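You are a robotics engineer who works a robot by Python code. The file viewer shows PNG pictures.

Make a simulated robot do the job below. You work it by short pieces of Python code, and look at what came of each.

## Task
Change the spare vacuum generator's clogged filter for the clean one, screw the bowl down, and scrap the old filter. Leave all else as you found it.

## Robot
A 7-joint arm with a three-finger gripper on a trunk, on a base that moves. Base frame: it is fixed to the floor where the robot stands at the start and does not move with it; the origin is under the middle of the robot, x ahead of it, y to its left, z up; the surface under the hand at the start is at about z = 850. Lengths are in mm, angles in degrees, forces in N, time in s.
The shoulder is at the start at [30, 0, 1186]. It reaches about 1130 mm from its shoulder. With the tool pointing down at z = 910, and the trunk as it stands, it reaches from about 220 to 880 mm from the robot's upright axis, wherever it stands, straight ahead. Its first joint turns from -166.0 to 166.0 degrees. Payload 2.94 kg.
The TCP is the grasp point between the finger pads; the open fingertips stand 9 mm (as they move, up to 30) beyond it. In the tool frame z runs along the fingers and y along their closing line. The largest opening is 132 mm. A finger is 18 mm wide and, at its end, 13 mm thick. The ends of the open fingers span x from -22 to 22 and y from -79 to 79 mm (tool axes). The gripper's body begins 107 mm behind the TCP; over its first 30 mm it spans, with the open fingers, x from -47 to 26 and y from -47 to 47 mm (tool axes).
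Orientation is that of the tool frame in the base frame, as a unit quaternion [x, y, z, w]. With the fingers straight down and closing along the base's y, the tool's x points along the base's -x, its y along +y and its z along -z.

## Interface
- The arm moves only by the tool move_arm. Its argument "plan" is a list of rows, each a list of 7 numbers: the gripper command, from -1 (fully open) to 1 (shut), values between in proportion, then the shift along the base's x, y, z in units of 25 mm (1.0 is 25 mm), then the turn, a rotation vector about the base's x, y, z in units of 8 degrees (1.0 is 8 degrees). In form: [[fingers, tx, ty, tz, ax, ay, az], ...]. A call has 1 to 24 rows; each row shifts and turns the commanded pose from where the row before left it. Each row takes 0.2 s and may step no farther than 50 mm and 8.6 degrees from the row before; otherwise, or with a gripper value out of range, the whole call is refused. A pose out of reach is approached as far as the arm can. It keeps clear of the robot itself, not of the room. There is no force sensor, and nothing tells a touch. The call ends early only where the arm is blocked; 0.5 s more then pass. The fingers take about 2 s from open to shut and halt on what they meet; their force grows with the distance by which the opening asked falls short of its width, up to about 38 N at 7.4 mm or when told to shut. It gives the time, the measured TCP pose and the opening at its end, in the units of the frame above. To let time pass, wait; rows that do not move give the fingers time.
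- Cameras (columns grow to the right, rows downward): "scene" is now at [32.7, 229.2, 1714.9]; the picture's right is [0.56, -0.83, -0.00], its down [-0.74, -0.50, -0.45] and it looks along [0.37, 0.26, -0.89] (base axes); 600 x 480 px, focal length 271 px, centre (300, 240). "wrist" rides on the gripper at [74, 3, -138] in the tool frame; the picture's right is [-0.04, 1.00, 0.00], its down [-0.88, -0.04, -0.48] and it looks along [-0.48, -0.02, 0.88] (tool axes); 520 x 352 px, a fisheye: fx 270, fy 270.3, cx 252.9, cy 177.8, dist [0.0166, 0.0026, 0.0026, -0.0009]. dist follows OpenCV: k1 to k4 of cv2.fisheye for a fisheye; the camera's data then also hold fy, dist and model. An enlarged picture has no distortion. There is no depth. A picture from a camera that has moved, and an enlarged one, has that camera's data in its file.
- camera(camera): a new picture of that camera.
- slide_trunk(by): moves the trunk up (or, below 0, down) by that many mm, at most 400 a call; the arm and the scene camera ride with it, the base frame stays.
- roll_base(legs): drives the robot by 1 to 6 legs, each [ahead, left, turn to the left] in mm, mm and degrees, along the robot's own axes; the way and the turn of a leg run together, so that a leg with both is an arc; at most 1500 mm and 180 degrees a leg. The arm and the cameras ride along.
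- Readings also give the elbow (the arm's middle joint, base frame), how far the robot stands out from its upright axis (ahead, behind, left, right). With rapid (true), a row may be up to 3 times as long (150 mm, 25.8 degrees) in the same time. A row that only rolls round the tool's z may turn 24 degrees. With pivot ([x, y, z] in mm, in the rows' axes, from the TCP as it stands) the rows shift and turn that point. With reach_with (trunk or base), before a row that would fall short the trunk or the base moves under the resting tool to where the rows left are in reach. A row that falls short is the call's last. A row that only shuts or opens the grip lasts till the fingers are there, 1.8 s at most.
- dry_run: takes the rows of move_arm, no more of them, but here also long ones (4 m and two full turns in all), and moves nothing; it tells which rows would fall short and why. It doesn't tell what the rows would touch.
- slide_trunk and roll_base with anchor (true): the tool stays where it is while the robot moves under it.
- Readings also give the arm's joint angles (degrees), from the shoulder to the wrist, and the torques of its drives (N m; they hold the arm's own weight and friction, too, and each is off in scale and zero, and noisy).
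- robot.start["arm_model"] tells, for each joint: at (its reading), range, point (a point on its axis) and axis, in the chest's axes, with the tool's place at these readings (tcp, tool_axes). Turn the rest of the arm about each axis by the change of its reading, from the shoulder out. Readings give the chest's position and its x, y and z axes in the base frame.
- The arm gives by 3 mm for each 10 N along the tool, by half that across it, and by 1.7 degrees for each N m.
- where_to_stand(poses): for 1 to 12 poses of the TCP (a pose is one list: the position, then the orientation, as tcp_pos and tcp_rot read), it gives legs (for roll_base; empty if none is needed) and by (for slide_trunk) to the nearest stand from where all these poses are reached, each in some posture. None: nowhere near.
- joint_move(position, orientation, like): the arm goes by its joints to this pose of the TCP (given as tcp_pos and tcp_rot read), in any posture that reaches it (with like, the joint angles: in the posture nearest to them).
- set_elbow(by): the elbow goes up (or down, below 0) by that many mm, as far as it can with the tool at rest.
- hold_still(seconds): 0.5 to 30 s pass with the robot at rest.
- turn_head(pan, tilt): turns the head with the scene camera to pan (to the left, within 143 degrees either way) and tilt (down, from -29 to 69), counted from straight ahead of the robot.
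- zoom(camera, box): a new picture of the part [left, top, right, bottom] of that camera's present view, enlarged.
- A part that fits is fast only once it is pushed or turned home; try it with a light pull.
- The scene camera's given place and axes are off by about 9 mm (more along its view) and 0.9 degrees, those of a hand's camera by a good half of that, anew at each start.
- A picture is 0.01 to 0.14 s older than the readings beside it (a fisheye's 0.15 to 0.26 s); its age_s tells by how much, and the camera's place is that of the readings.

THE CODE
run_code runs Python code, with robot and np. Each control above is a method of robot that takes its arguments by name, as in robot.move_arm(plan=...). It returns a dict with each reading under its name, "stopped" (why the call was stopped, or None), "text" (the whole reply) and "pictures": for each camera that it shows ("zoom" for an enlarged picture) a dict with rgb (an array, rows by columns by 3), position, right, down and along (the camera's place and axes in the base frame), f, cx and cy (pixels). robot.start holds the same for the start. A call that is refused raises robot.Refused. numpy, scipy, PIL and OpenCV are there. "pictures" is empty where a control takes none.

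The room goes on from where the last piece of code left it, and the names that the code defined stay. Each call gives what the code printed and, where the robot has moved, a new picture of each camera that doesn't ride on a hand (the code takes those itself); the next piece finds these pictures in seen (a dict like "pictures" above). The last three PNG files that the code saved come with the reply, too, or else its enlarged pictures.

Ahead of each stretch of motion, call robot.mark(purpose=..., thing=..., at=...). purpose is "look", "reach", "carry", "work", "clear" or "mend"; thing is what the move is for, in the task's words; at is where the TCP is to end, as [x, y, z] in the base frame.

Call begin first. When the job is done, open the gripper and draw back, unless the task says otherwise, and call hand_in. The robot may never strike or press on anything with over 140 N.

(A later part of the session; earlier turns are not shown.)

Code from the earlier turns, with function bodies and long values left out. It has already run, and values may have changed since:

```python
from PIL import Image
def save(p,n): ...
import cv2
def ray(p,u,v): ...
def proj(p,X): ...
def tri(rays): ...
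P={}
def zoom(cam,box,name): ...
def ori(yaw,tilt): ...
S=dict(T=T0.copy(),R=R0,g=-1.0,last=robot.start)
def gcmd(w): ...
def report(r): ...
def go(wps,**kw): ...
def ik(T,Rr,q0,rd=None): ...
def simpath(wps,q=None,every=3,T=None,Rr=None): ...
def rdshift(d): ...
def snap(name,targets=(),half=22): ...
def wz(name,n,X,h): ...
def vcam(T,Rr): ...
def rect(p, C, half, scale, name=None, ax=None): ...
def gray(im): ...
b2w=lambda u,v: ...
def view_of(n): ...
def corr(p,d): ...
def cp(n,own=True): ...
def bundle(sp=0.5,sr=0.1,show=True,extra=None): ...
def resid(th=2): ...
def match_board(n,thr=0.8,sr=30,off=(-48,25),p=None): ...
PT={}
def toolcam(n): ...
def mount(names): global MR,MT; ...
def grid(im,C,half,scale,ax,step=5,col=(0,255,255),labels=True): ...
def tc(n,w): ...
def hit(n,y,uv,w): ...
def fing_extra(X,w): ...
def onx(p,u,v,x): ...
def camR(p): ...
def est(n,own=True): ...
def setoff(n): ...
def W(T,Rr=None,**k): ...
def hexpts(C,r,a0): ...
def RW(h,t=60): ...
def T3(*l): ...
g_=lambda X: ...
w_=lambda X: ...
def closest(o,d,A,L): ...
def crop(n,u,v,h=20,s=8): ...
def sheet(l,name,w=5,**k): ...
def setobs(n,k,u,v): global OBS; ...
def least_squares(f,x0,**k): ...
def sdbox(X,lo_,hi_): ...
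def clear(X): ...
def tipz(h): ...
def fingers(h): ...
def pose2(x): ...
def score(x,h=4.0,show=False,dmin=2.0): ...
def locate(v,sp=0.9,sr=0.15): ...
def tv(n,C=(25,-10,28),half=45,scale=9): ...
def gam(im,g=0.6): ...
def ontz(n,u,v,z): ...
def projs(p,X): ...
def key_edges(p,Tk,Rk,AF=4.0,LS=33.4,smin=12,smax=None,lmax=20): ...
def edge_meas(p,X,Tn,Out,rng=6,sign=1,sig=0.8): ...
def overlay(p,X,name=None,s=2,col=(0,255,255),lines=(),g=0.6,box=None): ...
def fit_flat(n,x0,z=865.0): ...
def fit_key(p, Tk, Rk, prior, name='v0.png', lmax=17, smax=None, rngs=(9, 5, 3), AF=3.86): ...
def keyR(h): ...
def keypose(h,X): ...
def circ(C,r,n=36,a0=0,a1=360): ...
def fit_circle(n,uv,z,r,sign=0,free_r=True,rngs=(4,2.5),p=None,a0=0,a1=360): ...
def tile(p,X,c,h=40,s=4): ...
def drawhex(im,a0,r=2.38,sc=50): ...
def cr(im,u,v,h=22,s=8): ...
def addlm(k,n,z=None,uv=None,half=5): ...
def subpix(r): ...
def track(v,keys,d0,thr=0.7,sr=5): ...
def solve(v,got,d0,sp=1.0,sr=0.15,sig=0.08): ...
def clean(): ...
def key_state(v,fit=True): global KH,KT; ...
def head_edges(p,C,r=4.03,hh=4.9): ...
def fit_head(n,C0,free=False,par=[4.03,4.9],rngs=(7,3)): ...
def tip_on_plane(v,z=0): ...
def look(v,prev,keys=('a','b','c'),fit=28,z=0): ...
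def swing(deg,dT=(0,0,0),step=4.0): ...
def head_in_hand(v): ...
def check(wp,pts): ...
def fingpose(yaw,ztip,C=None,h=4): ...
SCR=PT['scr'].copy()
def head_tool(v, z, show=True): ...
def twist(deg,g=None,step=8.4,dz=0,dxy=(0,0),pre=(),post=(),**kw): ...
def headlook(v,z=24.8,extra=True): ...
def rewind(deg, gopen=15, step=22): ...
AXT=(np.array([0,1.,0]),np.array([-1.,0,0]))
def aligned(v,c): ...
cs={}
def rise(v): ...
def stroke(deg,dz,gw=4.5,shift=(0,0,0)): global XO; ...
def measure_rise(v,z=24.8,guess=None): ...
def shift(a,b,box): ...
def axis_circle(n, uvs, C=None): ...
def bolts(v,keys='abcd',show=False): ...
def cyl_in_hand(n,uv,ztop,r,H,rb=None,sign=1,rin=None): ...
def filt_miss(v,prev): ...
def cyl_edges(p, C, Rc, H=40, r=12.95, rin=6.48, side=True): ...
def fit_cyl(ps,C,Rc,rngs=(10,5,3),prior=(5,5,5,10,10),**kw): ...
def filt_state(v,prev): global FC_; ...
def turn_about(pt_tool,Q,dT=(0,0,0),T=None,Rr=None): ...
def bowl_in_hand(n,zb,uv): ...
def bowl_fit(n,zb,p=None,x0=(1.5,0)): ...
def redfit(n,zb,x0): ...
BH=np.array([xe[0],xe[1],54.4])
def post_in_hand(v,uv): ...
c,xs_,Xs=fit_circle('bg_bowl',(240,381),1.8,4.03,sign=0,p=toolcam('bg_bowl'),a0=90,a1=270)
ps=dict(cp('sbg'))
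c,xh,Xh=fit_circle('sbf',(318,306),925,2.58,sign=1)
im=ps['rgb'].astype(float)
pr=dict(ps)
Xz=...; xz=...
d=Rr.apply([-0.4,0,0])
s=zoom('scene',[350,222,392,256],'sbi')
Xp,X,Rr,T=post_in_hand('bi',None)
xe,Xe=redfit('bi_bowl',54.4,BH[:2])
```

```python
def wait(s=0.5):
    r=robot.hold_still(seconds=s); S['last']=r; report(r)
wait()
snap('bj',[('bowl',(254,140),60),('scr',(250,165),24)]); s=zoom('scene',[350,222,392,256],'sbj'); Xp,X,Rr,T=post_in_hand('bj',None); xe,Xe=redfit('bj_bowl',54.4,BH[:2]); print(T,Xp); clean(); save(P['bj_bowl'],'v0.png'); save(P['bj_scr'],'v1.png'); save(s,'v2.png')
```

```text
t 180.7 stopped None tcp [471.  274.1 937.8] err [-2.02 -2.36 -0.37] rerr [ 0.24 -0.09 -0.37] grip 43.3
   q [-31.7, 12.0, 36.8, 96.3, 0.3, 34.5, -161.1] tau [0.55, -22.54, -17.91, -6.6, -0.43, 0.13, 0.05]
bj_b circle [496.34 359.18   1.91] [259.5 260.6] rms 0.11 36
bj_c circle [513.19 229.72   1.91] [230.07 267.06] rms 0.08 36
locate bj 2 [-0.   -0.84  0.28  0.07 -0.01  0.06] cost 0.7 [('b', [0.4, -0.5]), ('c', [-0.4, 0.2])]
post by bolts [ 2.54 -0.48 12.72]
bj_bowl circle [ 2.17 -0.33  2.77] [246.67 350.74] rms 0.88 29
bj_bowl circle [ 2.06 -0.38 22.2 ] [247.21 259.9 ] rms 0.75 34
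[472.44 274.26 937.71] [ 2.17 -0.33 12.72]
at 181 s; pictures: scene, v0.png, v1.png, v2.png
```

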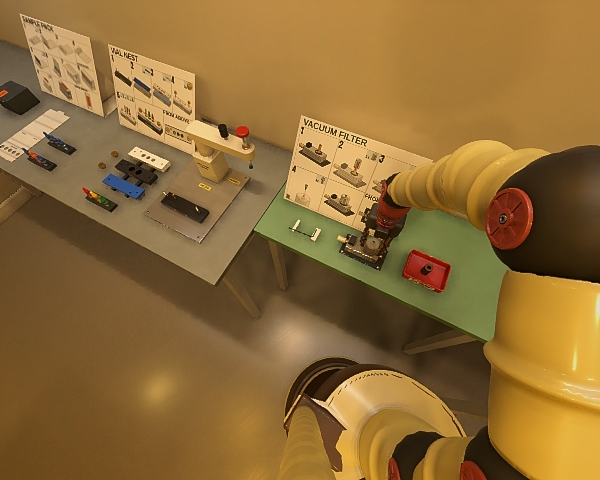

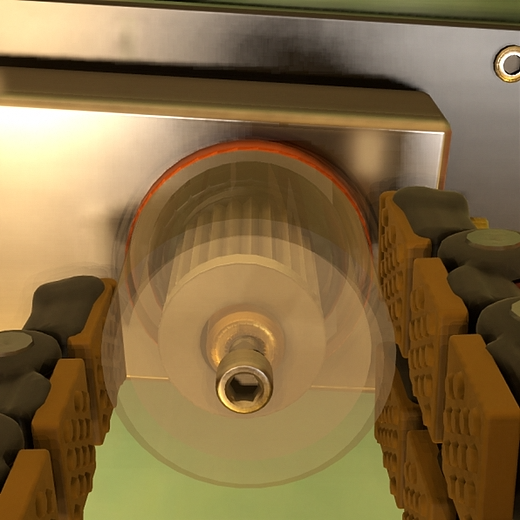

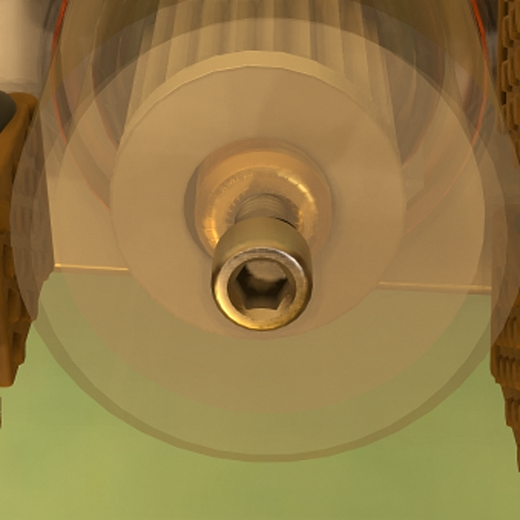

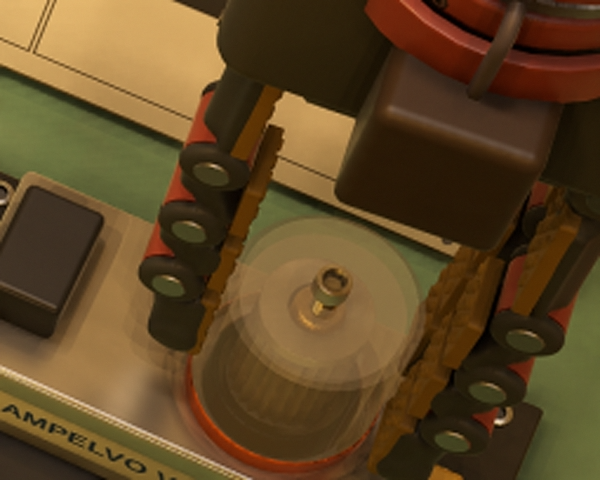

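```python
robot.mark(purpose='reach',thing='bowl screw',at=[468,273,964])
Tz=S['T']+[0,0,27.5]
go([dict(g=gcmd(54),n=1),dict(T=Tz+[0,0,2],n=3),dict(T=Tz+Rr.apply([2.2-7.0,-0.35,0])*[1,1,0]+[0,0,2],g=gcmd(17),n=3),dict(n=2)])
wait()
im=headlook('bk'); Image.fromarray(im).save('v1.png')
bolts('bk','bc'); locate('bk'); T,Rr=est('bk'); print(T,'post axis at head height',Rr.inv().apply([*SCR[:2],938.9]-T)); s=zoom('scene',[350,222,392,256],'sbk'); clean(); save(s,'v2.png')
```

```text
t 183.0 stopped None tcp [465.7 273.5 965.3] err [-2.56 -2.26 -2.37] rerr [ 0.11  0.01 -0.37] grip 17.1
   q [-32.1, 9.3, 35.6, 97.6, 0.2, 37.1, -160.7] tau [-0.21, -23.11, -20.48, -9.18, -0.04, -0.02, 0.01]
t 183.5 stopped None tcp [465.8 273.6 965.4] err [-2.46 -2.16 -2.27] rerr [ 0.11  0.01 -0.37] grip 17.1
   q [-32.1, 9.3, 35.6, 97.6, 0.2, 37.1, -160.7] tau [-0.45, -23.81, -20.86, -8.44, -0.02, -0.12, 0.13]
bk_b circle [497.7  357.81   1.91] [271.43 254.07] rms 0.08 36
bk_c circle [514.49 228.48   1.91] [244.61 261.96] rms 0.08 36
locate bk 2 [-0.94 -0.14  0.51 -0.01 -0.12  0.  ] cost 1.1 [('b', [0.3, -0.3]), ('c', [-0.6, 0.2])]
[467.21 273.34 964.54] post axis at head height [ 7.87 -0.22 25.65]
at 184 s; pictures: scene, v1.png, v2.png
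```

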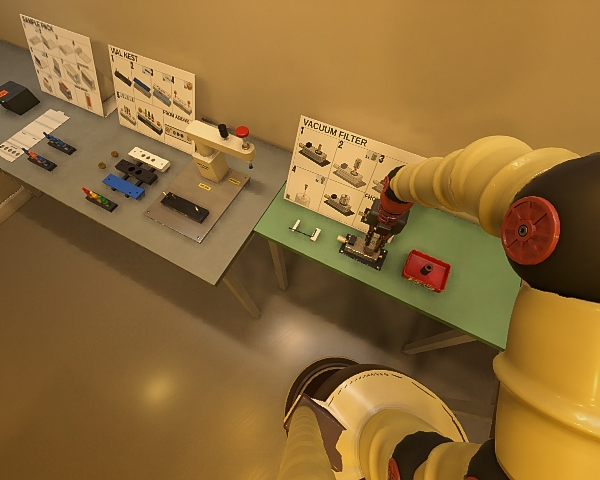

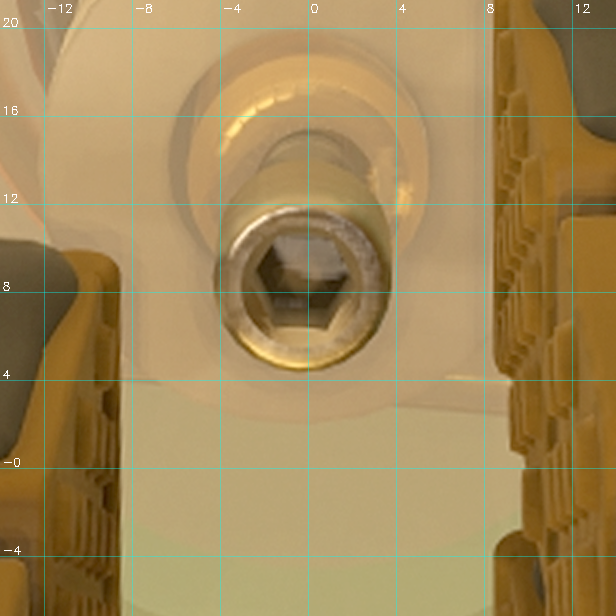

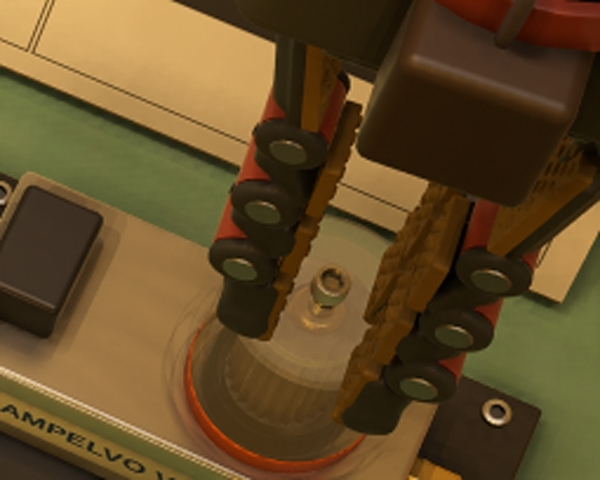

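```python
XO=7.2
PV=S['T']+S['R'].apply([7.87,-0.22,25]); PV[2]=S['T'][2]
def fp(yaw,z,lead=0): Rr=ori(yaw,0); T=np.array([PV[0],PV[1],z])-Rr.apply([XO,lead,0]); return dict(T=T,R=Rr,n=1)
YAW=[103.]; ZC=[S['T'][2]]
def spin(deg,dz,g=None,step=8.0,lead=1.0,pre=()):
    n=int(np.ceil(abs(deg)/step)); wp=list(pre)
    for i in range(1,n+1):
        w=fp(YAW[0]+deg*i/n,ZC[0]+dz*i/n,-np.sign(deg)*lead*min(1,abs(deg*i/n)/20))
        if g is not None: w['g']=g
        wp.append(w)
    YAW[0]+=deg; ZC[0]+=dz; return go(wp,rapid=step>8.5)
robot.mark(purpose='work',thing='bowl screw',at=[470,273,962])
ZC[0]-=1.3
go([fp(103,ZC[0]),dict(n=1),dict(g=gcmd(5.0),n=1)])
i0=headlook('bl0')
spin(-96,-1.2); TIN=[96]
i1=headlook('bl'); Image.fromarray(np.hstack([i0,i1])).save('v1.png')
```

```text
t 185.4 stopped None tcp [466.  274.  963.7] err [-2.86 -2.12 -2.67] rerr [-0.24  0.09 -0.48] grip 7.9
   q [-32.2, 9.7, 35.5, 97.2, -0.1, 37.4, -160.3] tau [-1.08, -23.51, -21.72, -9.33, 0.3, -0.48, 0.08]
t 188.2 stopped None tcp [472.8 282.9 964.7] err [-3.19 -2.11 -0.47] rerr [0.08 0.09 0.06] grip 7.9
   q [-32.4, 11.1, 35.1, 95.6, 0.4, 38.1, -65.0] tau [2.79, -24.16, -21.27, -9.99, -0.62, -0.97, -0.09]
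at 188 s; pictures: scene, v1.png
```

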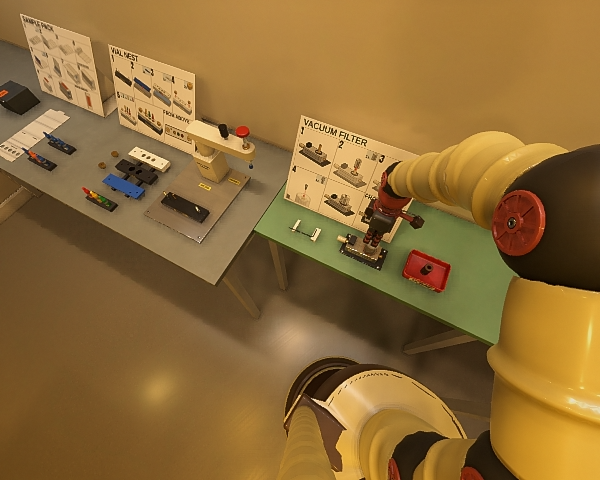

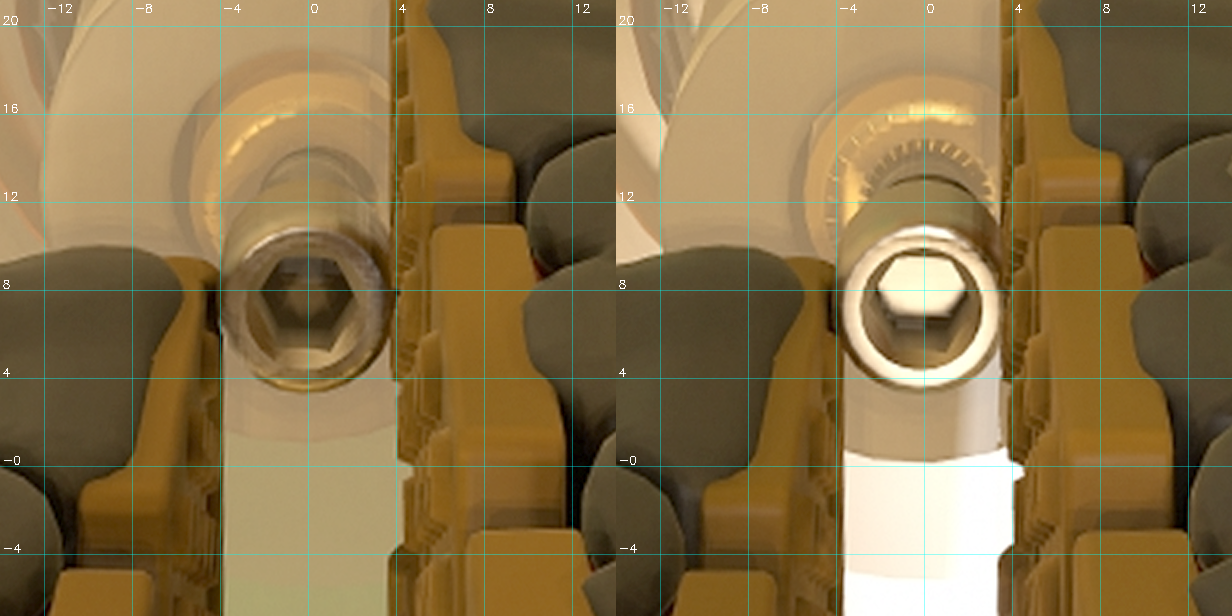

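```python
PV[:2]+=[-0.6,-0.1]
spin(-228,-0.8,step=12,lead=0.5); TIN[0]+=228
i0=headlook('bm0')
def back(deg,g=18):
    spin(deg,0,step=22,lead=0.5,pre=[dict(g=gcmd(g),n=1)])
back(324); wait()
i1=headlook('bm'); Image.fromarray(np.hstack([i0,i1])).save('v1.png')
s=zoom('scene',[350,222,392,256],'sbm'); clean()
def scr_scene(n,z0=938):
    p=cp(n); c,xh,Xh=fit_circle(n,(497,411),855.6,1.9,sign=1,free_r=False,rngs=(8,4)); off=xh[:2]-PT['c'][:2]
    c,x,X=fit_circle(n,proj(p,[*(SCR[:2]+off),z0]),z0,2.78,sign=1,free_r=False,rngs=(8,4)); Y,r=tri([ray(p,*c),(np.array([*(SCR[:2]+off),900]),np.array([0,0,1.]))]); print('   head top z',round(Y[2],2),'miss',round(2*r[0],2)); return cv2.getRectSubPix(overlay(p,X,s=3),(420,420),(float(c[0]*3),float(c[1]*3+50)))
Image.fromarray(np.hstack([scr_scene('sbk'),scr_scene('sbm')])).save('v2.png')
```

```text
t 192.3 stopped None tcp [468.2 269.8 963.6] err [-1.98 -2.73 -0.77] rerr [-0.27 -0.25 -0.23] grip 7.9
   q [-31.8, 9.5, 35.8, 97.3, -0.5, 37.0, 163.4] tau [-2.22, -22.54, -19.04, -8.24, 0.71, 0.08, 0.04]
t 196.6 stopped None tcp [467.1 273.2 963.7] err [-1.27 -2.33 -0.67] rerr [-0.13  0.1  -0.14] grip 18.2
   q [-31.9, 9.7, 35.7, 97.1, 0.2, 37.3, -161.2] tau [0.02, -23.54, -20.69, -8.89, 0.06, -0.02, 0.03]
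t 197.1 stopped None tcp [467.  273.2 963.8] err [-1.37 -2.33 -0.57] rerr [-0.03  0.23 -0.26] grip 18.2
   q [-31.9, 9.7, 35.7, 97.1, 0.2, 37.3, -160.9] tau [-0.19, -23.87, -20.22, -9.1, -0.12, -0.06, 0.06]
sbk circle [514.2  229.47   1.9 ] [497.11 411.18] rms 0.0 0
sbk circle [475.87 274.95   2.78] [332.11 280.49] rms 1.27 36
   head top z 939.49 miss 0.09
sbm circle [514.2  229.47   1.9 ] [497.11 411.18] rms 0.0 0
sbm circle [475.39 275.07   2.78] [330.59 281.83] rms 1.19 36
   head top z 938.66 miss 0.25
at 197 s; pictures: scene, v1.png, v2.png
```

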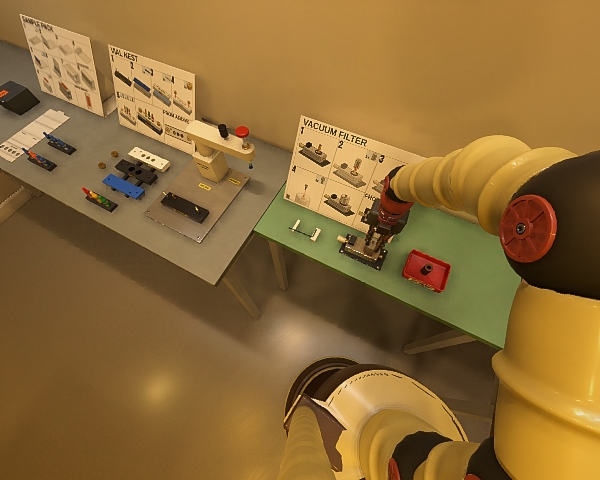

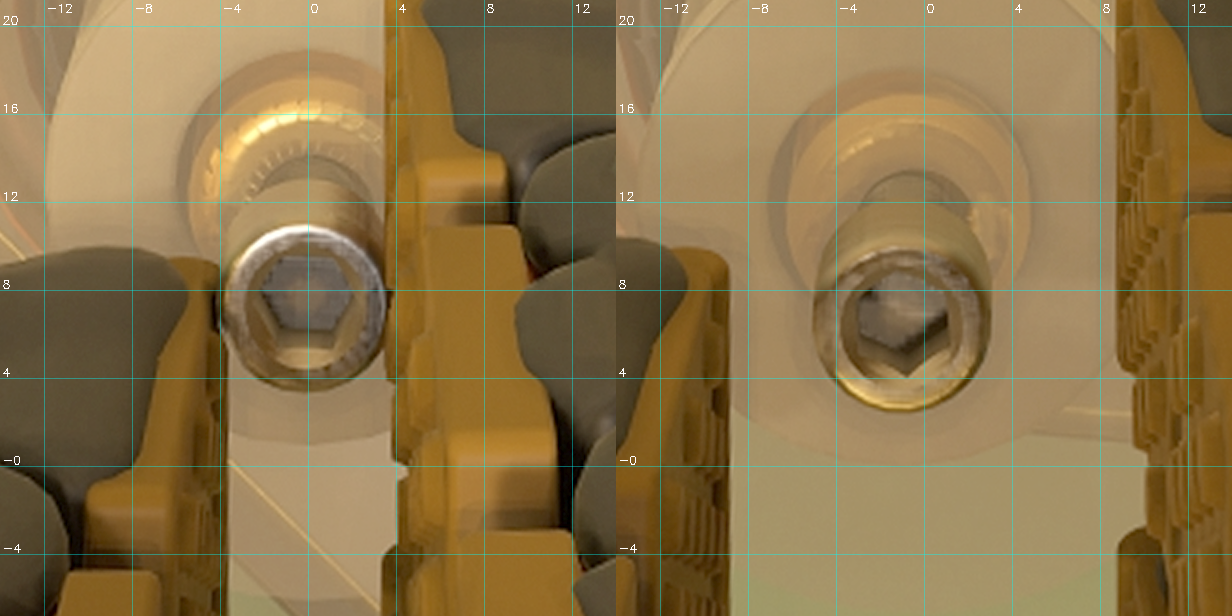

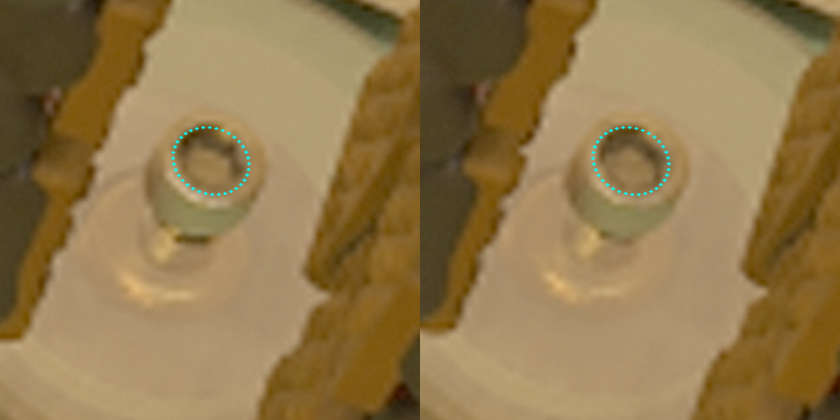

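```python
def pshift(a,b,box,sr=14):
    x0,y0,x1,y1=box; mx,x,y=subpix(cv2.matchTemplate(b[y0-sr:y1+sr,x0-sr:x1+sr],a[y0:y1,x0:x1],cv2.TM_CCOEFF_NORMED)); return np.array([x-sr,y-sr]),round(mx,2)
def g0(n): return cv2.GaussianBlur(cv2.cvtColor(P[n]['rgb'],cv2.COLOR_RGB2GRAY).astype(np.float32),(0,0),1.0)
def scene_drop(a,b):
    A,B=g0(a),g0(b); h=pshift(A,B,(312,263,352,300)); po=pshift(A,B,(298,310,335,333)); bo=pshift(A,B,(478,392,516,430)); p=cp(a); dv=proj(p,SCR+[0,0,-1])-proj(p,SCR)
    print(a,b,'head',h,'post',po,'bolt',bo,'drop',round((h[0]-bo[0])@dv/(dv@dv),2),round((h[0]-po[0])@dv/(dv@dv),2))
scene_drop('sbk','sbm')
def wrist_drop(a,ca,b,cb):
    A,B=gray(aligned(a,ca)),gray(aligned(b,cb)); r=[shift(A,B,bx) for bx in ((130,40,310,105),(140,168,300,205),(150,315,290,352))]; print(a,b,r,'drop',round(((r[1][2]+r[2][2])/2-r[0][2])/0.377,2))
    return np.hstack([gam(aligned(a,ca),.9),gam(aligned(b,cb),.9)])
Image.fromarray(cv2.resize(wrist_drop('bk',(8.2,-0.25),'bm',(6.3,-1.0)),None,fx=1.6,fy=1.6)).save('v1.png')
```

```text
sbk sbm head (array([-0.71,  1.56], dtype=float32), 0.97) post (array([-0.43,  0.37], dtype=float32), 0.95) bolt (array([-0.05,  0.06], dtype=float32), 1.0) drop 0.73 0.53
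bk bm [(0.94, 0.04, 0.05), (0.87, 0.01, 0.04), (0.94, 0.01, -0.08)] drop -0.19
at 197 s; pictures: v1.png
```

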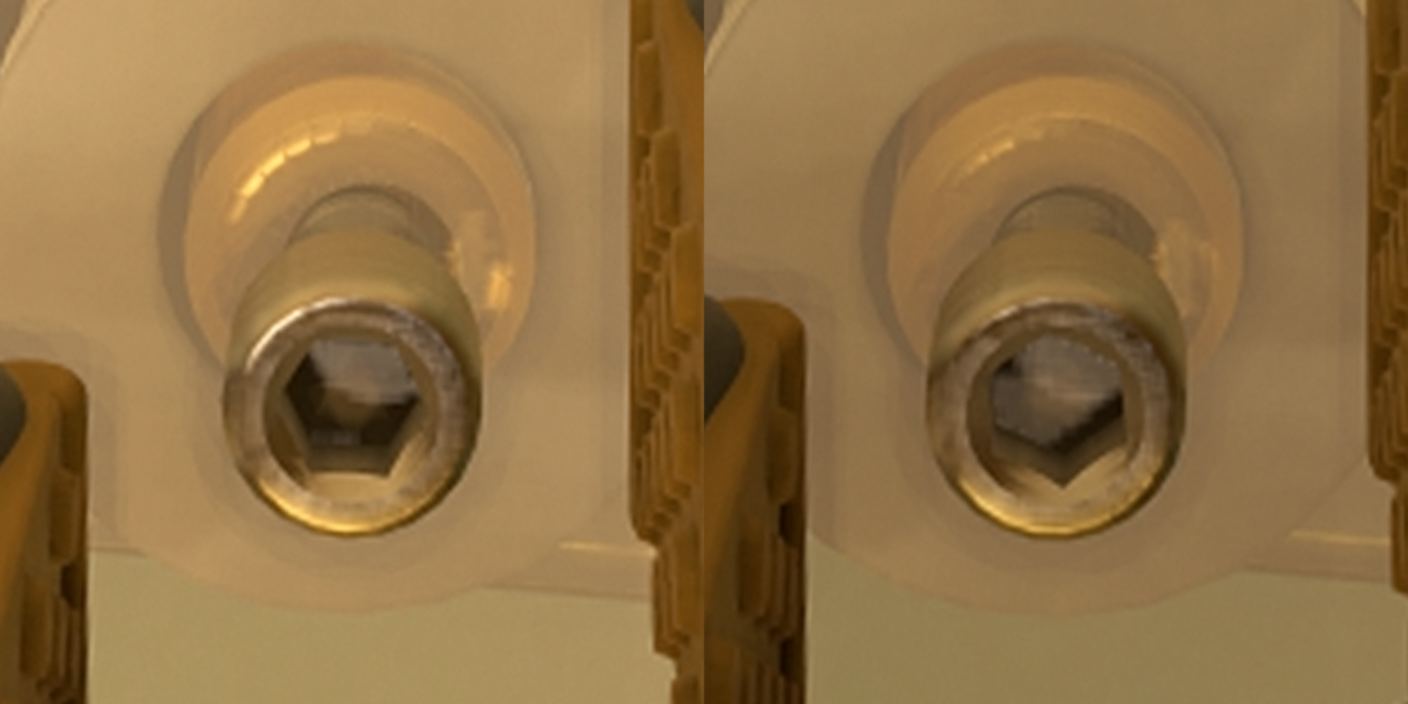

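```python
PV[:2]+=[-0.3,0.4]
def instroke(v,dz0=0.0,dz=-0.7,gw=4.5,deg=324):
    ZC[0]+=dz0
    spin(-deg,dz,step=15.5,lead=0.6,pre=[fp(YAW[0],ZC[0]),dict(g=gcmd(gw),n=1)]); TIN[0]+=deg
    i0=headlook(v+'0'); back(deg); wait(); i1=headlook(v); zoom('scene',[350,222,392,256],'s'+v); scene_drop('sbk','s'+v); clean(); return np.hstack([i0,i1])
Image.fromarray(instroke('bn',-0.6)).save('v1.png')
```

```text
t 202.7 stopped None tcp [468.3 270.7 963.3] err [-1.5  -2.3   0.23] rerr [-0.36 -0.04 -0.74] grip 6.8
   q [-31.8, 9.6, 35.8, 97.1, -0.6, 37.4, 164.0] tau [-3.08, -22.15, -18.86, -7.33, 0.85, 0.18, -0.02]
t 206.9 stopped None tcp [467.7 274.4 962.2] err [-0.37 -1.53 -0.87] rerr [ 0.21  0.14 -0.14] grip 17.4
   q [-32.0, 9.7, 35.7, 97.2, 0.2, 37.2, -161.1] tau [-0.67, -23.74, -21.03, -9.21, -0.01, 0.06, 0.21]
t 207.4 stopped None tcp [467.6 274.3 962.3] err [-0.47 -1.63 -0.77] rerr [ 0.21  0.14 -0.26] grip 17.4
   q [-32.0, 9.7, 35.7, 97.2, 0.2, 37.2, -161.0] tau [-0.32, -23.98, -21.23, -8.99, 0.03, -0.04, 0.03]
sbk sbn head (array([-1.53,  2.88], dtype=float32), 0.98) post (array([-0.76, -0.13], dtype=float32), 0.93) bolt (array([-0.09, -0.01], dtype=float32), 1.0) drop 1.44 1.35
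at 207 s; pictures: scene, v1.png
```

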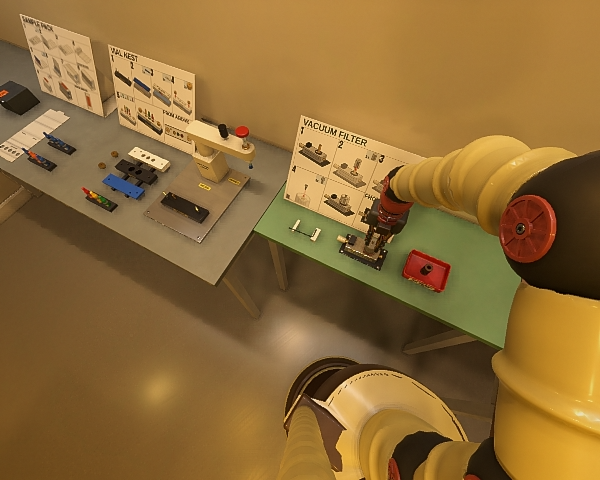

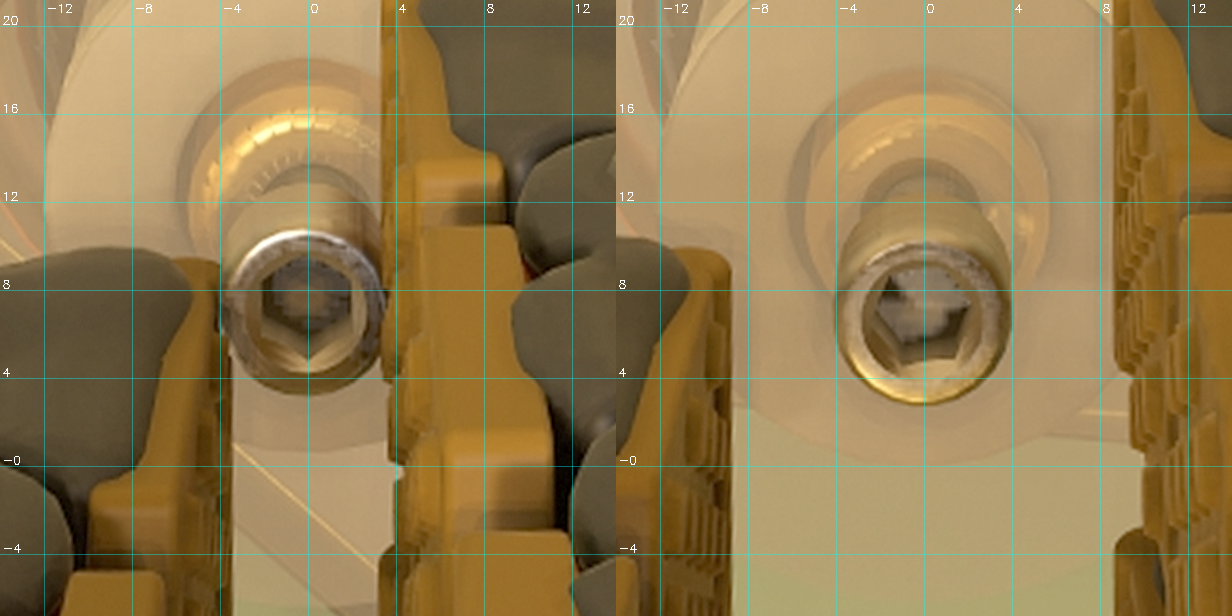

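```python
Image.fromarray(instroke('bo',0.0)).save('v1.png')
```

```text
t 212.9 stopped None tcp [468.1 271.3 963.5] err [-1.7  -1.7   1.13] rerr [ 0.05 -0.1  -0.59] grip 7.2
   q [-31.7, 9.5, 35.9, 97.1, 0.0, 37.0, 163.3] tau [-2.73, -22.68, -18.94, -8.04, 0.76, 0.23, 0.08]
t 217.0 stopped None tcp [466.7 274.1 961.6] err [-1.37 -1.83 -0.77] rerr [-0.11 -0.01 -0.03] grip 17.6
   q [-32.0, 9.9, 35.7, 96.9, 0.0, 37.3, -160.9] tau [-1.21, -22.79, -20.49, -8.86, -0.08, -0.04, 0.05]
t 217.5 stopped None tcp [467.5 274.6 962.2] err [-0.57 -1.33 -0.17] rerr [-0.24  0.09 -0.37] grip 17.6
   q [-32.0, 9.8, 35.7, 97.1, 0.0, 37.3, -160.6] tau [-0.44, -23.98, -20.92, -8.53, -0.02, -0.01, 0.14]
sbk sbo head (array([-2.28,  4.5 ], dtype=float32), 0.96) post (array([-0.56,  0.23], dtype=float32), 0.91) bolt (array([0.  , 0.04], dtype=float32), 1.0) drop 2.23 2.05
at 218 s; pictures: scene, v1.png
```

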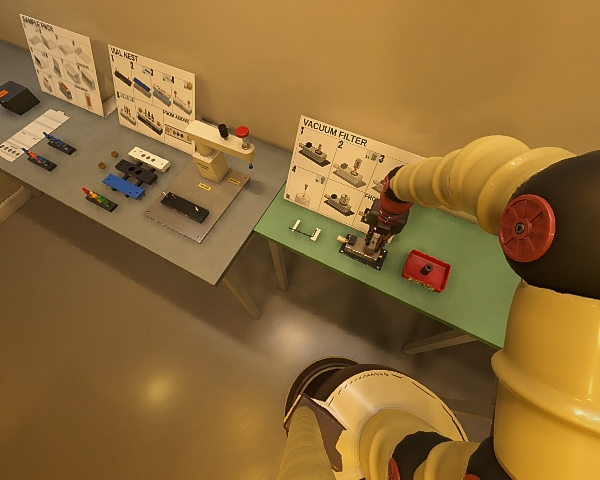

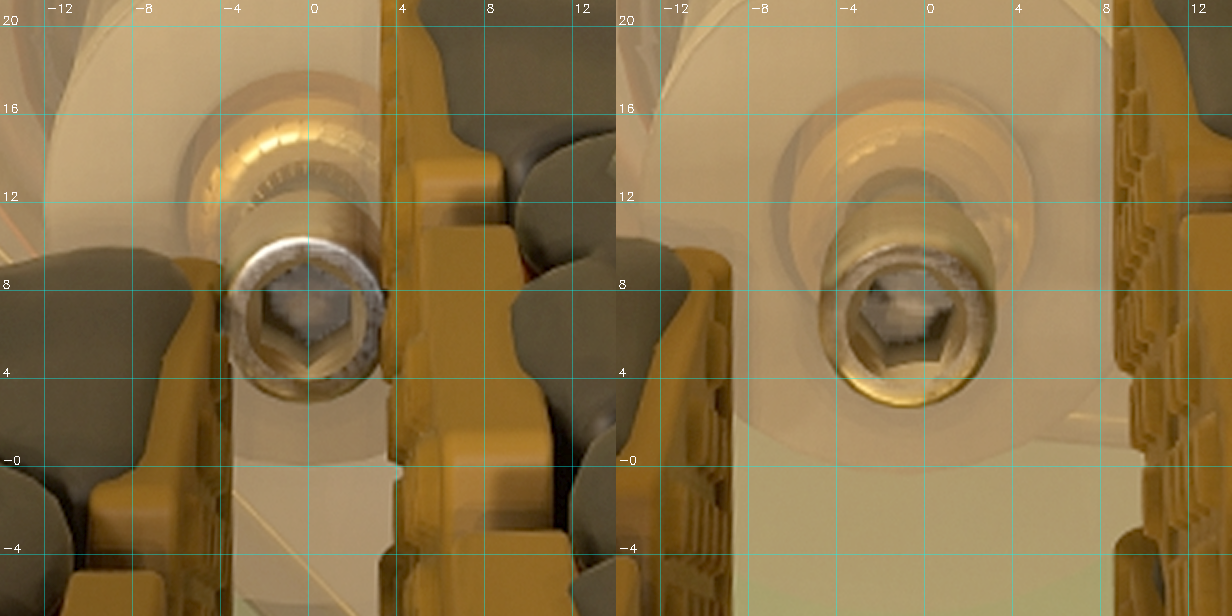

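```python
def cmpw(a,ca,b,cb):
    A,B=gray(aligned(a,ca)),gray(aligned(b,cb)); r=[shift(A,B,bx) for bx in ((150,70,290,125),(150,172,290,205),(160,318,280,350))]; print(a,b,r,'lower by',round(((r[1][2]+r[2][2])/2-r[0][2])/0.377,2))
    return np.hstack([gam(aligned(a,ca),.9),gam(aligned(b,cb),.9)])
a=cmpw('ae',(7.35,-0.2),'bo0',(6.7,0)); b=cmpw('bn0',(7.1,0),'bo0',(6.7,0)); cmpw('bm0',(7.2,0),'bo0',(6.7,0)); cmpw('ah',cs['ah'],'bo0',(6.7,0))
Image.fromarray(np.hstack([a,b])).save('v1.png')
```

```text
ae bo0 [(0.97, -0.14, 0.25), (0.85, -0.16, -0.06), (0.94, -0.16, -0.04)] lower by -0.8
bn0 bo0 [(0.97, 0.06, -0.14), (0.94, 0.02, 0.03), (0.95, -0.01, 0.03)] lower by 0.45
bm0 bo0 [(0.98, -0.01, -0.41), (0.99, -0.03, -0.04), (0.95, 0.01, 0.01)] lower by 1.05
ah bo0 [(0.97, -0.27, 0.21), (0.76, -0.2, 0.19), (0.34, -0.46, 1.1)] lower by 1.15
at 218 s; pictures: v1.png
```

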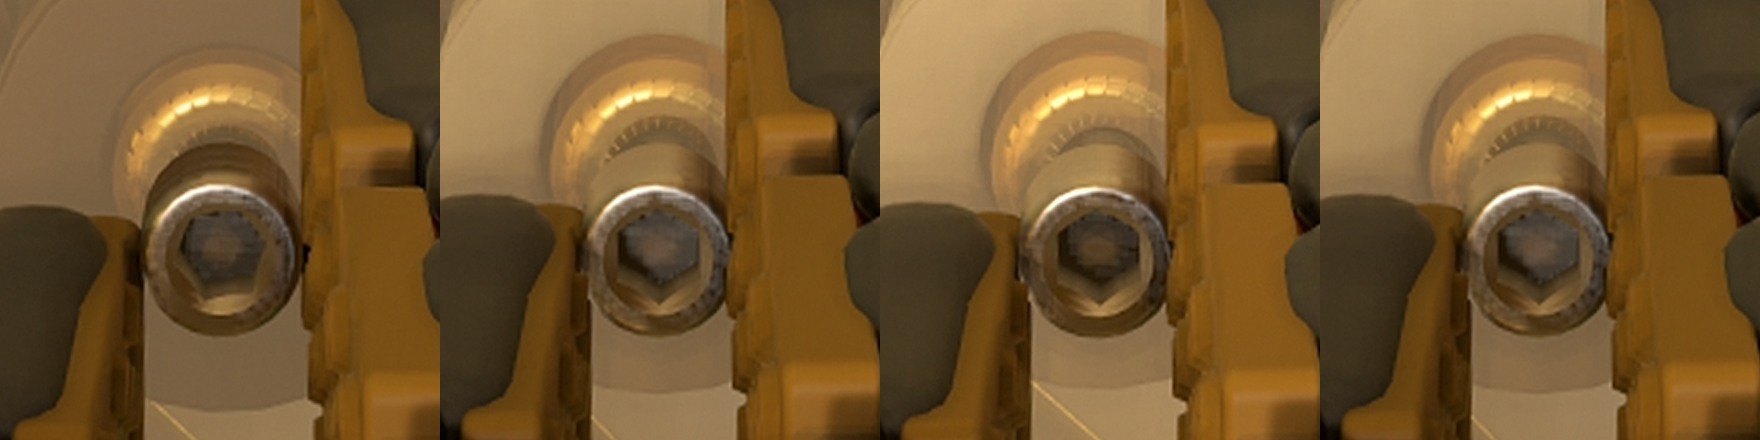

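```python
im=instroke('bp',0.0,dz=-0.5); a=cmpw('ae',(7.35,-0.2),'bp0',(6.9,0)); cmpw('bo0',(6.7,0),'bp0',(6.9,0)); Image.fromarray(im).save('v1.png')
```

```text
t 223.2 stopped None tcp [468.9 271.2 962.5] err [-0.9  -1.8   0.63] rerr [-0.01 -0.26 -0.69] grip 7.3
   q [-31.7, 9.5, 35.9, 97.3, -0.3, 36.9, 163.7] tau [-3.01, -24.03, -20.21, -7.63, 0.59, 0.63, -0.13]
t 227.5 stopped None tcp [466.4 273.5 963.5] err [-1.67 -2.43  1.63] rerr [-0.15  0.33 -0.37] grip 17.6
   q [-32.0, 9.8, 35.7, 97.0, 0.0, 37.5, -160.7] tau [-0.8, -24.11, -20.41, -9.0, -0.12, -0.15, 0.16]
t 228.0 stopped None tcp [466.2 273.6 963.4] err [-1.87 -2.33  1.53] rerr [-0.27  0.32 -0.37] grip 17.6
   q [-32.1, 9.8, 35.7, 97.1, 0.0, 37.5, -160.4] tau [-0.21, -24.48, -20.86, -9.01, 0.03, -0.02, 0.16]
sbk sbp head (array([-2.83,  5.79], dtype=float32), 0.97) post (array([-0.64,  0.14], dtype=float32), 0.91) bolt (array([-0.09,  0.04], dtype=float32), 1.0) drop 2.85 2.69
ae bp0 [(0.98, -0.22, -0.15), (0.83, -0.18, -0.21), (0.99, -0.15, -0.16)] lower by -0.09
bo0 bp0 [(0.97, -0.05, -0.4), (0.98, -0.0, -0.14), (0.95, -0.0, -0.12)] lower by 0.72
at 228 s; pictures: scene, v1.png
```

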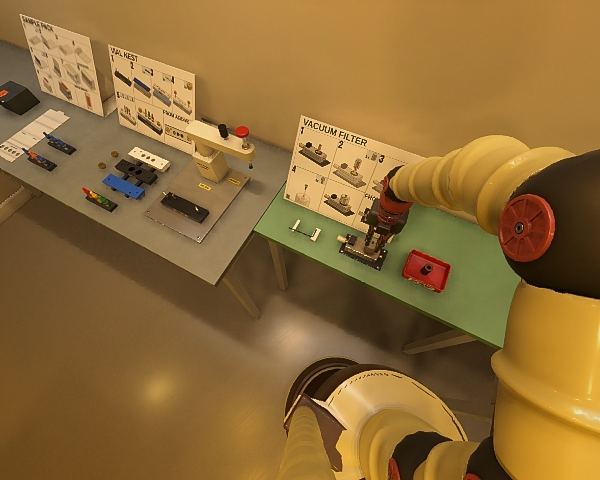

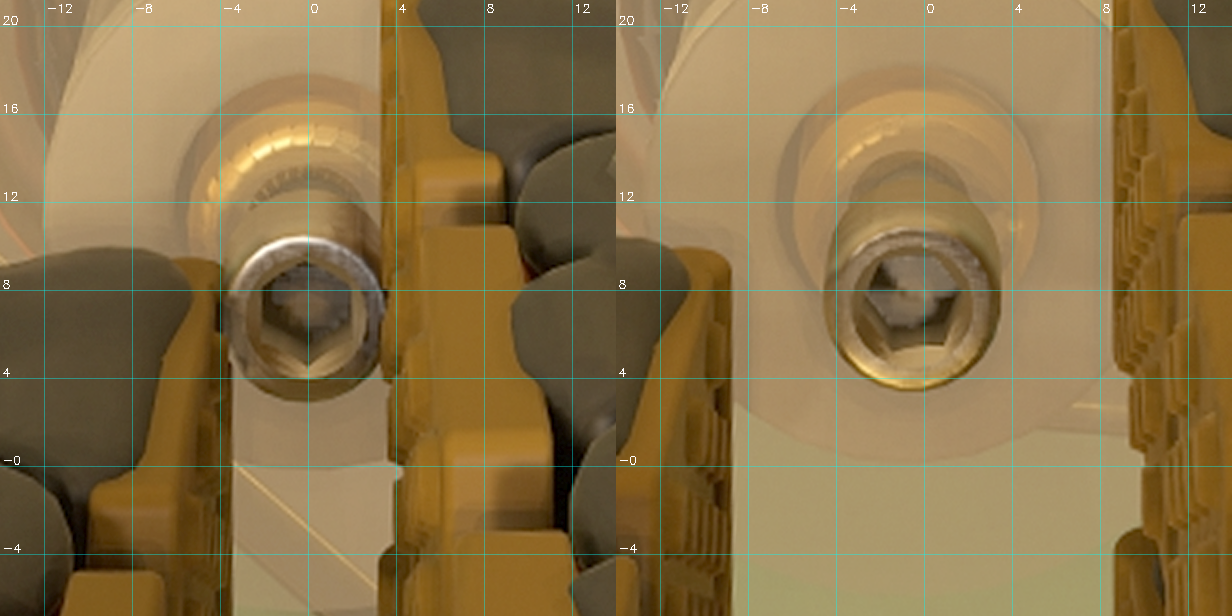

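```python
ZC[0]-=0.3
spin(-80,-0.2,step=8,lead=0.6,pre=[fp(YAW[0],ZC[0]),dict(g=gcmd(3.5),n=1)]); i0=headlook('bq')
spin(-48,-0.1,step=8,lead=0.6); i1=headlook('br')
Image.fromarray(np.hstack([i0,i1])).save('v1.png')
```

```text
t 231.3 stopped None tcp [472.3 283.8 963. ] err [-0.42 -1.1   1.63] rerr [-0.13  0.22 -0.41] grip 7.1
   q [-32.5, 10.9, 35.3, 95.8, 0.2, 37.9, -80.1] tau [0.92, -25.15, -21.94, -9.98, -0.36, -0.64, -0.03]
t 232.8 stopped None tcp [477.8 282.7 962.8] err [-0.76 -1.61  1.53] rerr [ 0.17  0.38 -0.16] grip 7.1
   q [-32.0, 11.4, 35.1, 95.1, 0.6, 38.2, -33.3] tau [0.75, -24.98, -21.75, -9.12, -0.31, -0.02, 0.07]
at 233 s; pictures: scene, v1.png
```

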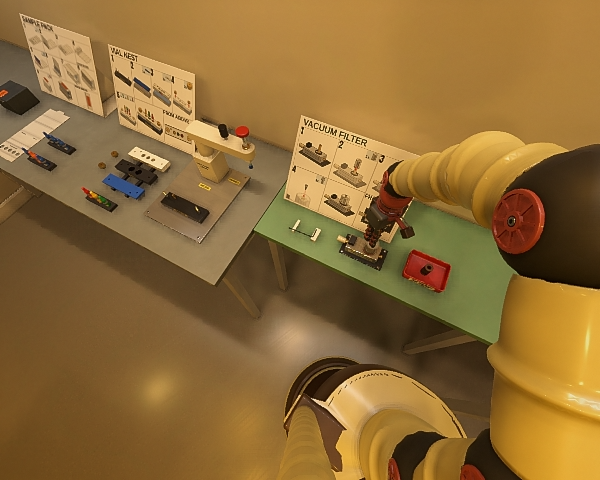

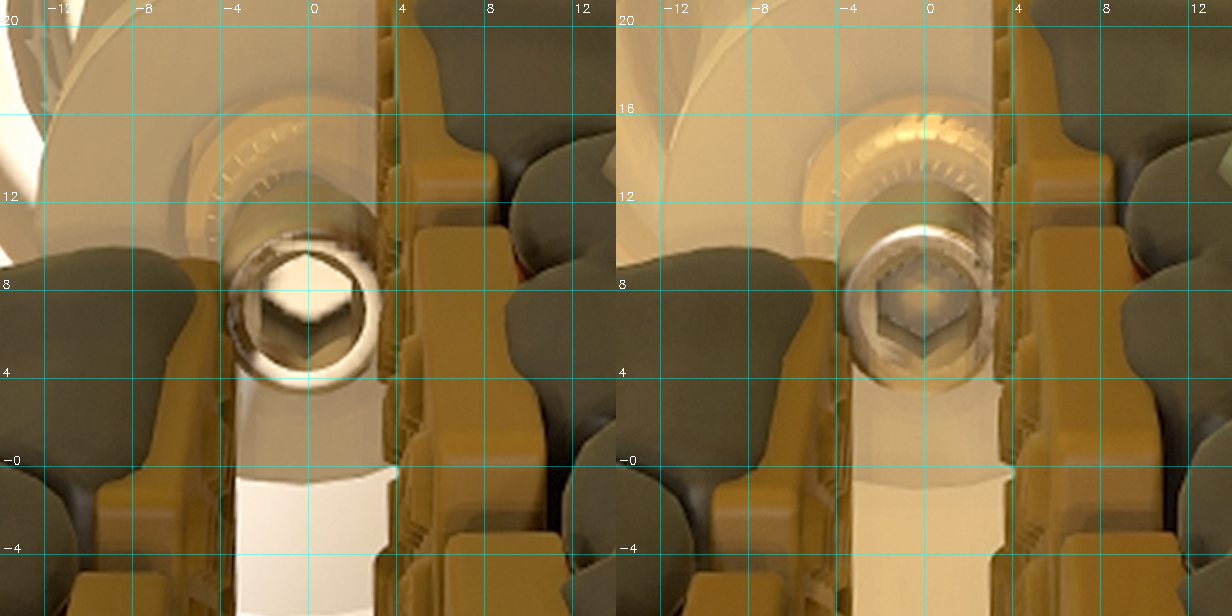

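```python
spin(-45,-0.1,step=7.5,lead=0.6); i0=headlook('bs')
Image.fromarray(np.hstack([i1,i0])).save('v1.png')
```

```text
t 234.4 stopped None tcp [481.1 279.2 963.3] err [-0.85 -0.74  2.13] rerr [-0.23 -0.04 -0.3 ] grip 7.1
   q [-31.7, 11.4, 35.1, 95.1, -0.2, 38.1, 12.3] tau [0.77, -25.33, -20.64, -7.64, -0.24, 0.29, -0.04]
at 234 s; pictures: scene, v1.png
```

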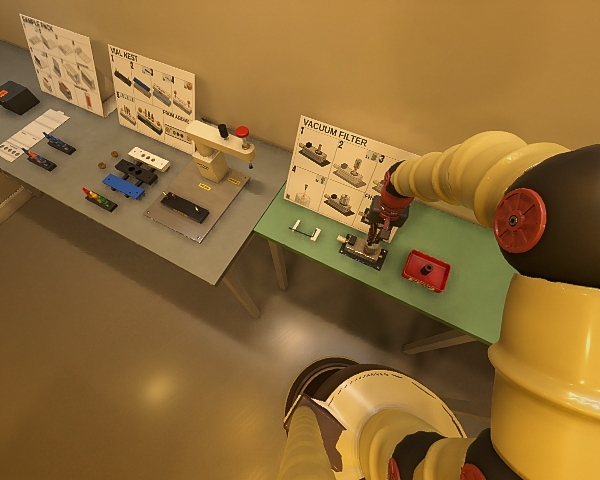

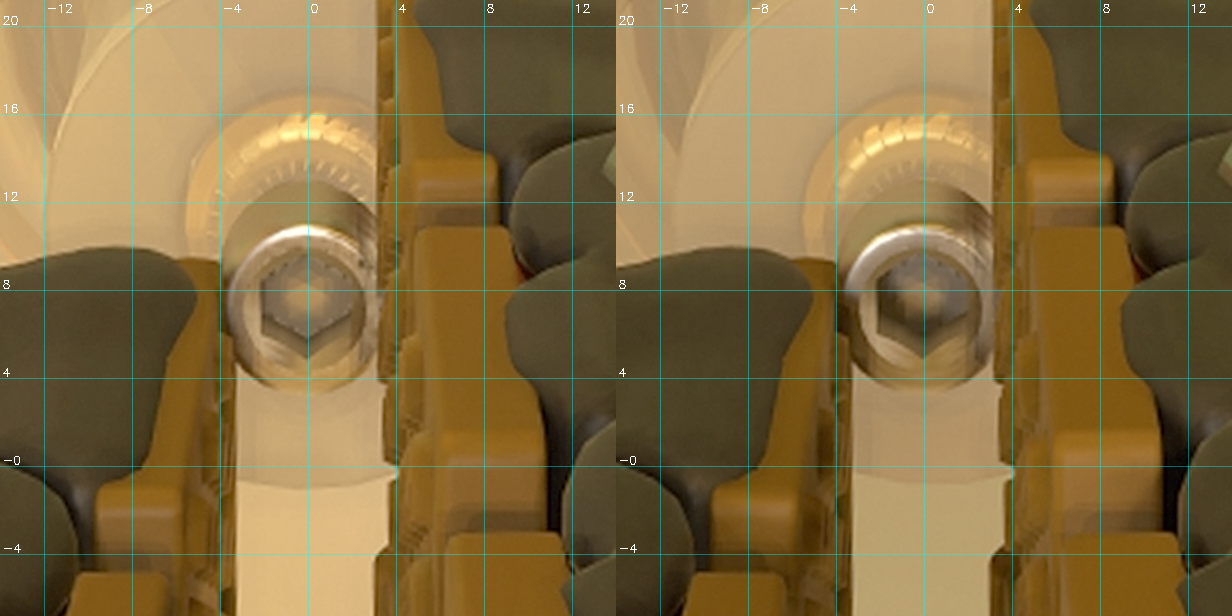

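```python
def hexang(v,c=(7.2,0),z=24.8):
    im=rect(toolcam(v+'_scr'),[c[0],c[1],z],4,30,ax=AXT); g=cv2.GaussianBlur(im.astype(np.float32).mean(2),(0,0),2); gx,gy=cv2.Sobel(g,cv2.CV_32F,1,0),cv2.Sobel(g,cv2.CV_32F,0,1)
    n=g.shape[0]; yy,xx=np.mgrid[:n,:n]-(n-1)/2; m=(np.hypot(xx,yy)<2.15*30)&(yy>-10); th=np.arctan2(-gy,gx); w=np.minimum(np.hypot(gx,gy),20)**2
    z_=(w*np.exp(6j*th))[m].sum(); return round(np.degrees(np.angle(z_))/6,1),round(abs(z_)/w[m].sum(),2)   # 0 = corner along the tool's x
print([(v,hexang(v)) for v in ('bq','br','bs')],hexang('bp',(7.3,-0.5)),hexang('bp0',(6.9,0)))
ims=[]
for v in ('bt','bu','bv','bw'):
    r=spin(-38,-0.08,step=7.7,lead=0.6); ims.append(headlook(v)[100:500,100:500]); a=hexang(v); print(v,a,'yaw',YAW[0])
    if abs(a[0])>4 or abs(r['grip_width']-7.1)>0.55: break
Image.fromarray(np.hstack(ims)).save('v1.png')
```

```text
[('bq', (np.float32(1.1), np.float32(0.39))), ('br', (np.float32(0.8), np.float32(0.28))), ('bs', (np.float32(2.3), np.float32(0.25)))] (np.float32(-23.7), np.float32(0.32)) (np.float32(1.2), np.float32(0.32))
t 235.7 stopped None tcp [480.5 273.6 962.1] err [-1.14 -1.64  1.01] rerr [-0.17 -0.32 -0.3 ] grip 7.1
   q [-31.4, 11.0, 35.3, 95.5, -0.5, 37.7, 50.1] tau [-1.94, -23.42, -19.28, -7.13, 0.52, 0.58, -0.07]
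bt (np.float32(2.0), np.float32(0.32)) yaw -108.0
t 237.0 stopped None tcp [478.3 268.6 961.2] err [-0.21 -3.14  0.19] rerr [-0.06 -0.36  0.05] grip 7.6
   q [-31.1, 10.2, 35.6, 96.4, -0.4, 37.2, 87.5] tau [-1.63, -23.4, -19.17, -6.74, 0.4, 0.97, 0.07]
bu (np.float32(6.3), np.float32(0.3)) yaw -146.0
at 237 s; pictures: scene, v1.png
```

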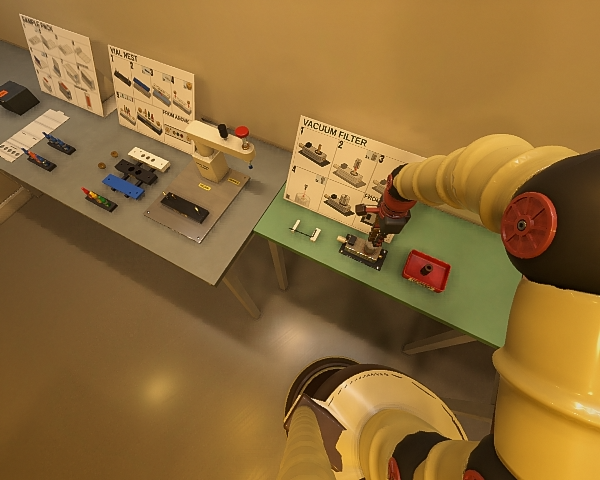

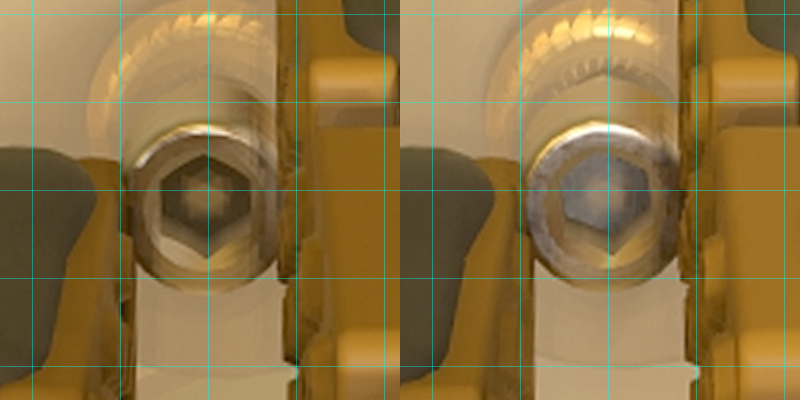

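```python
r=spin(-14,0,step=5,lead=0.6); wait(); i0=headlook('bv'); print(hexang('bv'),YAW); Image.fromarray(i0).save('v1.png')
```

```text
t 237.9 stopped None tcp [477.8 267.7 962.5] err [ 0.75 -3.43  1.49] rerr [-0.32 -0.06 -0.46] grip 7.6
   q [-31.1, 10.3, 35.6, 96.3, -0.6, 37.6, 102.0] tau [-3.42, -23.06, -19.25, -7.65, 0.9, 0.53, -0.03]
t 238.4 stopped None tcp [477.9 267.7 962.5] err [ 0.85 -3.43  1.49] rerr [-0.48 -0.08 -0.37] grip 7.6
   q [-31.2, 10.4, 35.6, 96.3, -0.6, 37.6, 102.1] tau [-3.42, -22.89, -20.14, -7.93, 0.88, 0.44, 0.09]
(np.float32(25.6), np.float32(0.11)) [-160.0]
at 238 s; pictures: scene, v1.png
```

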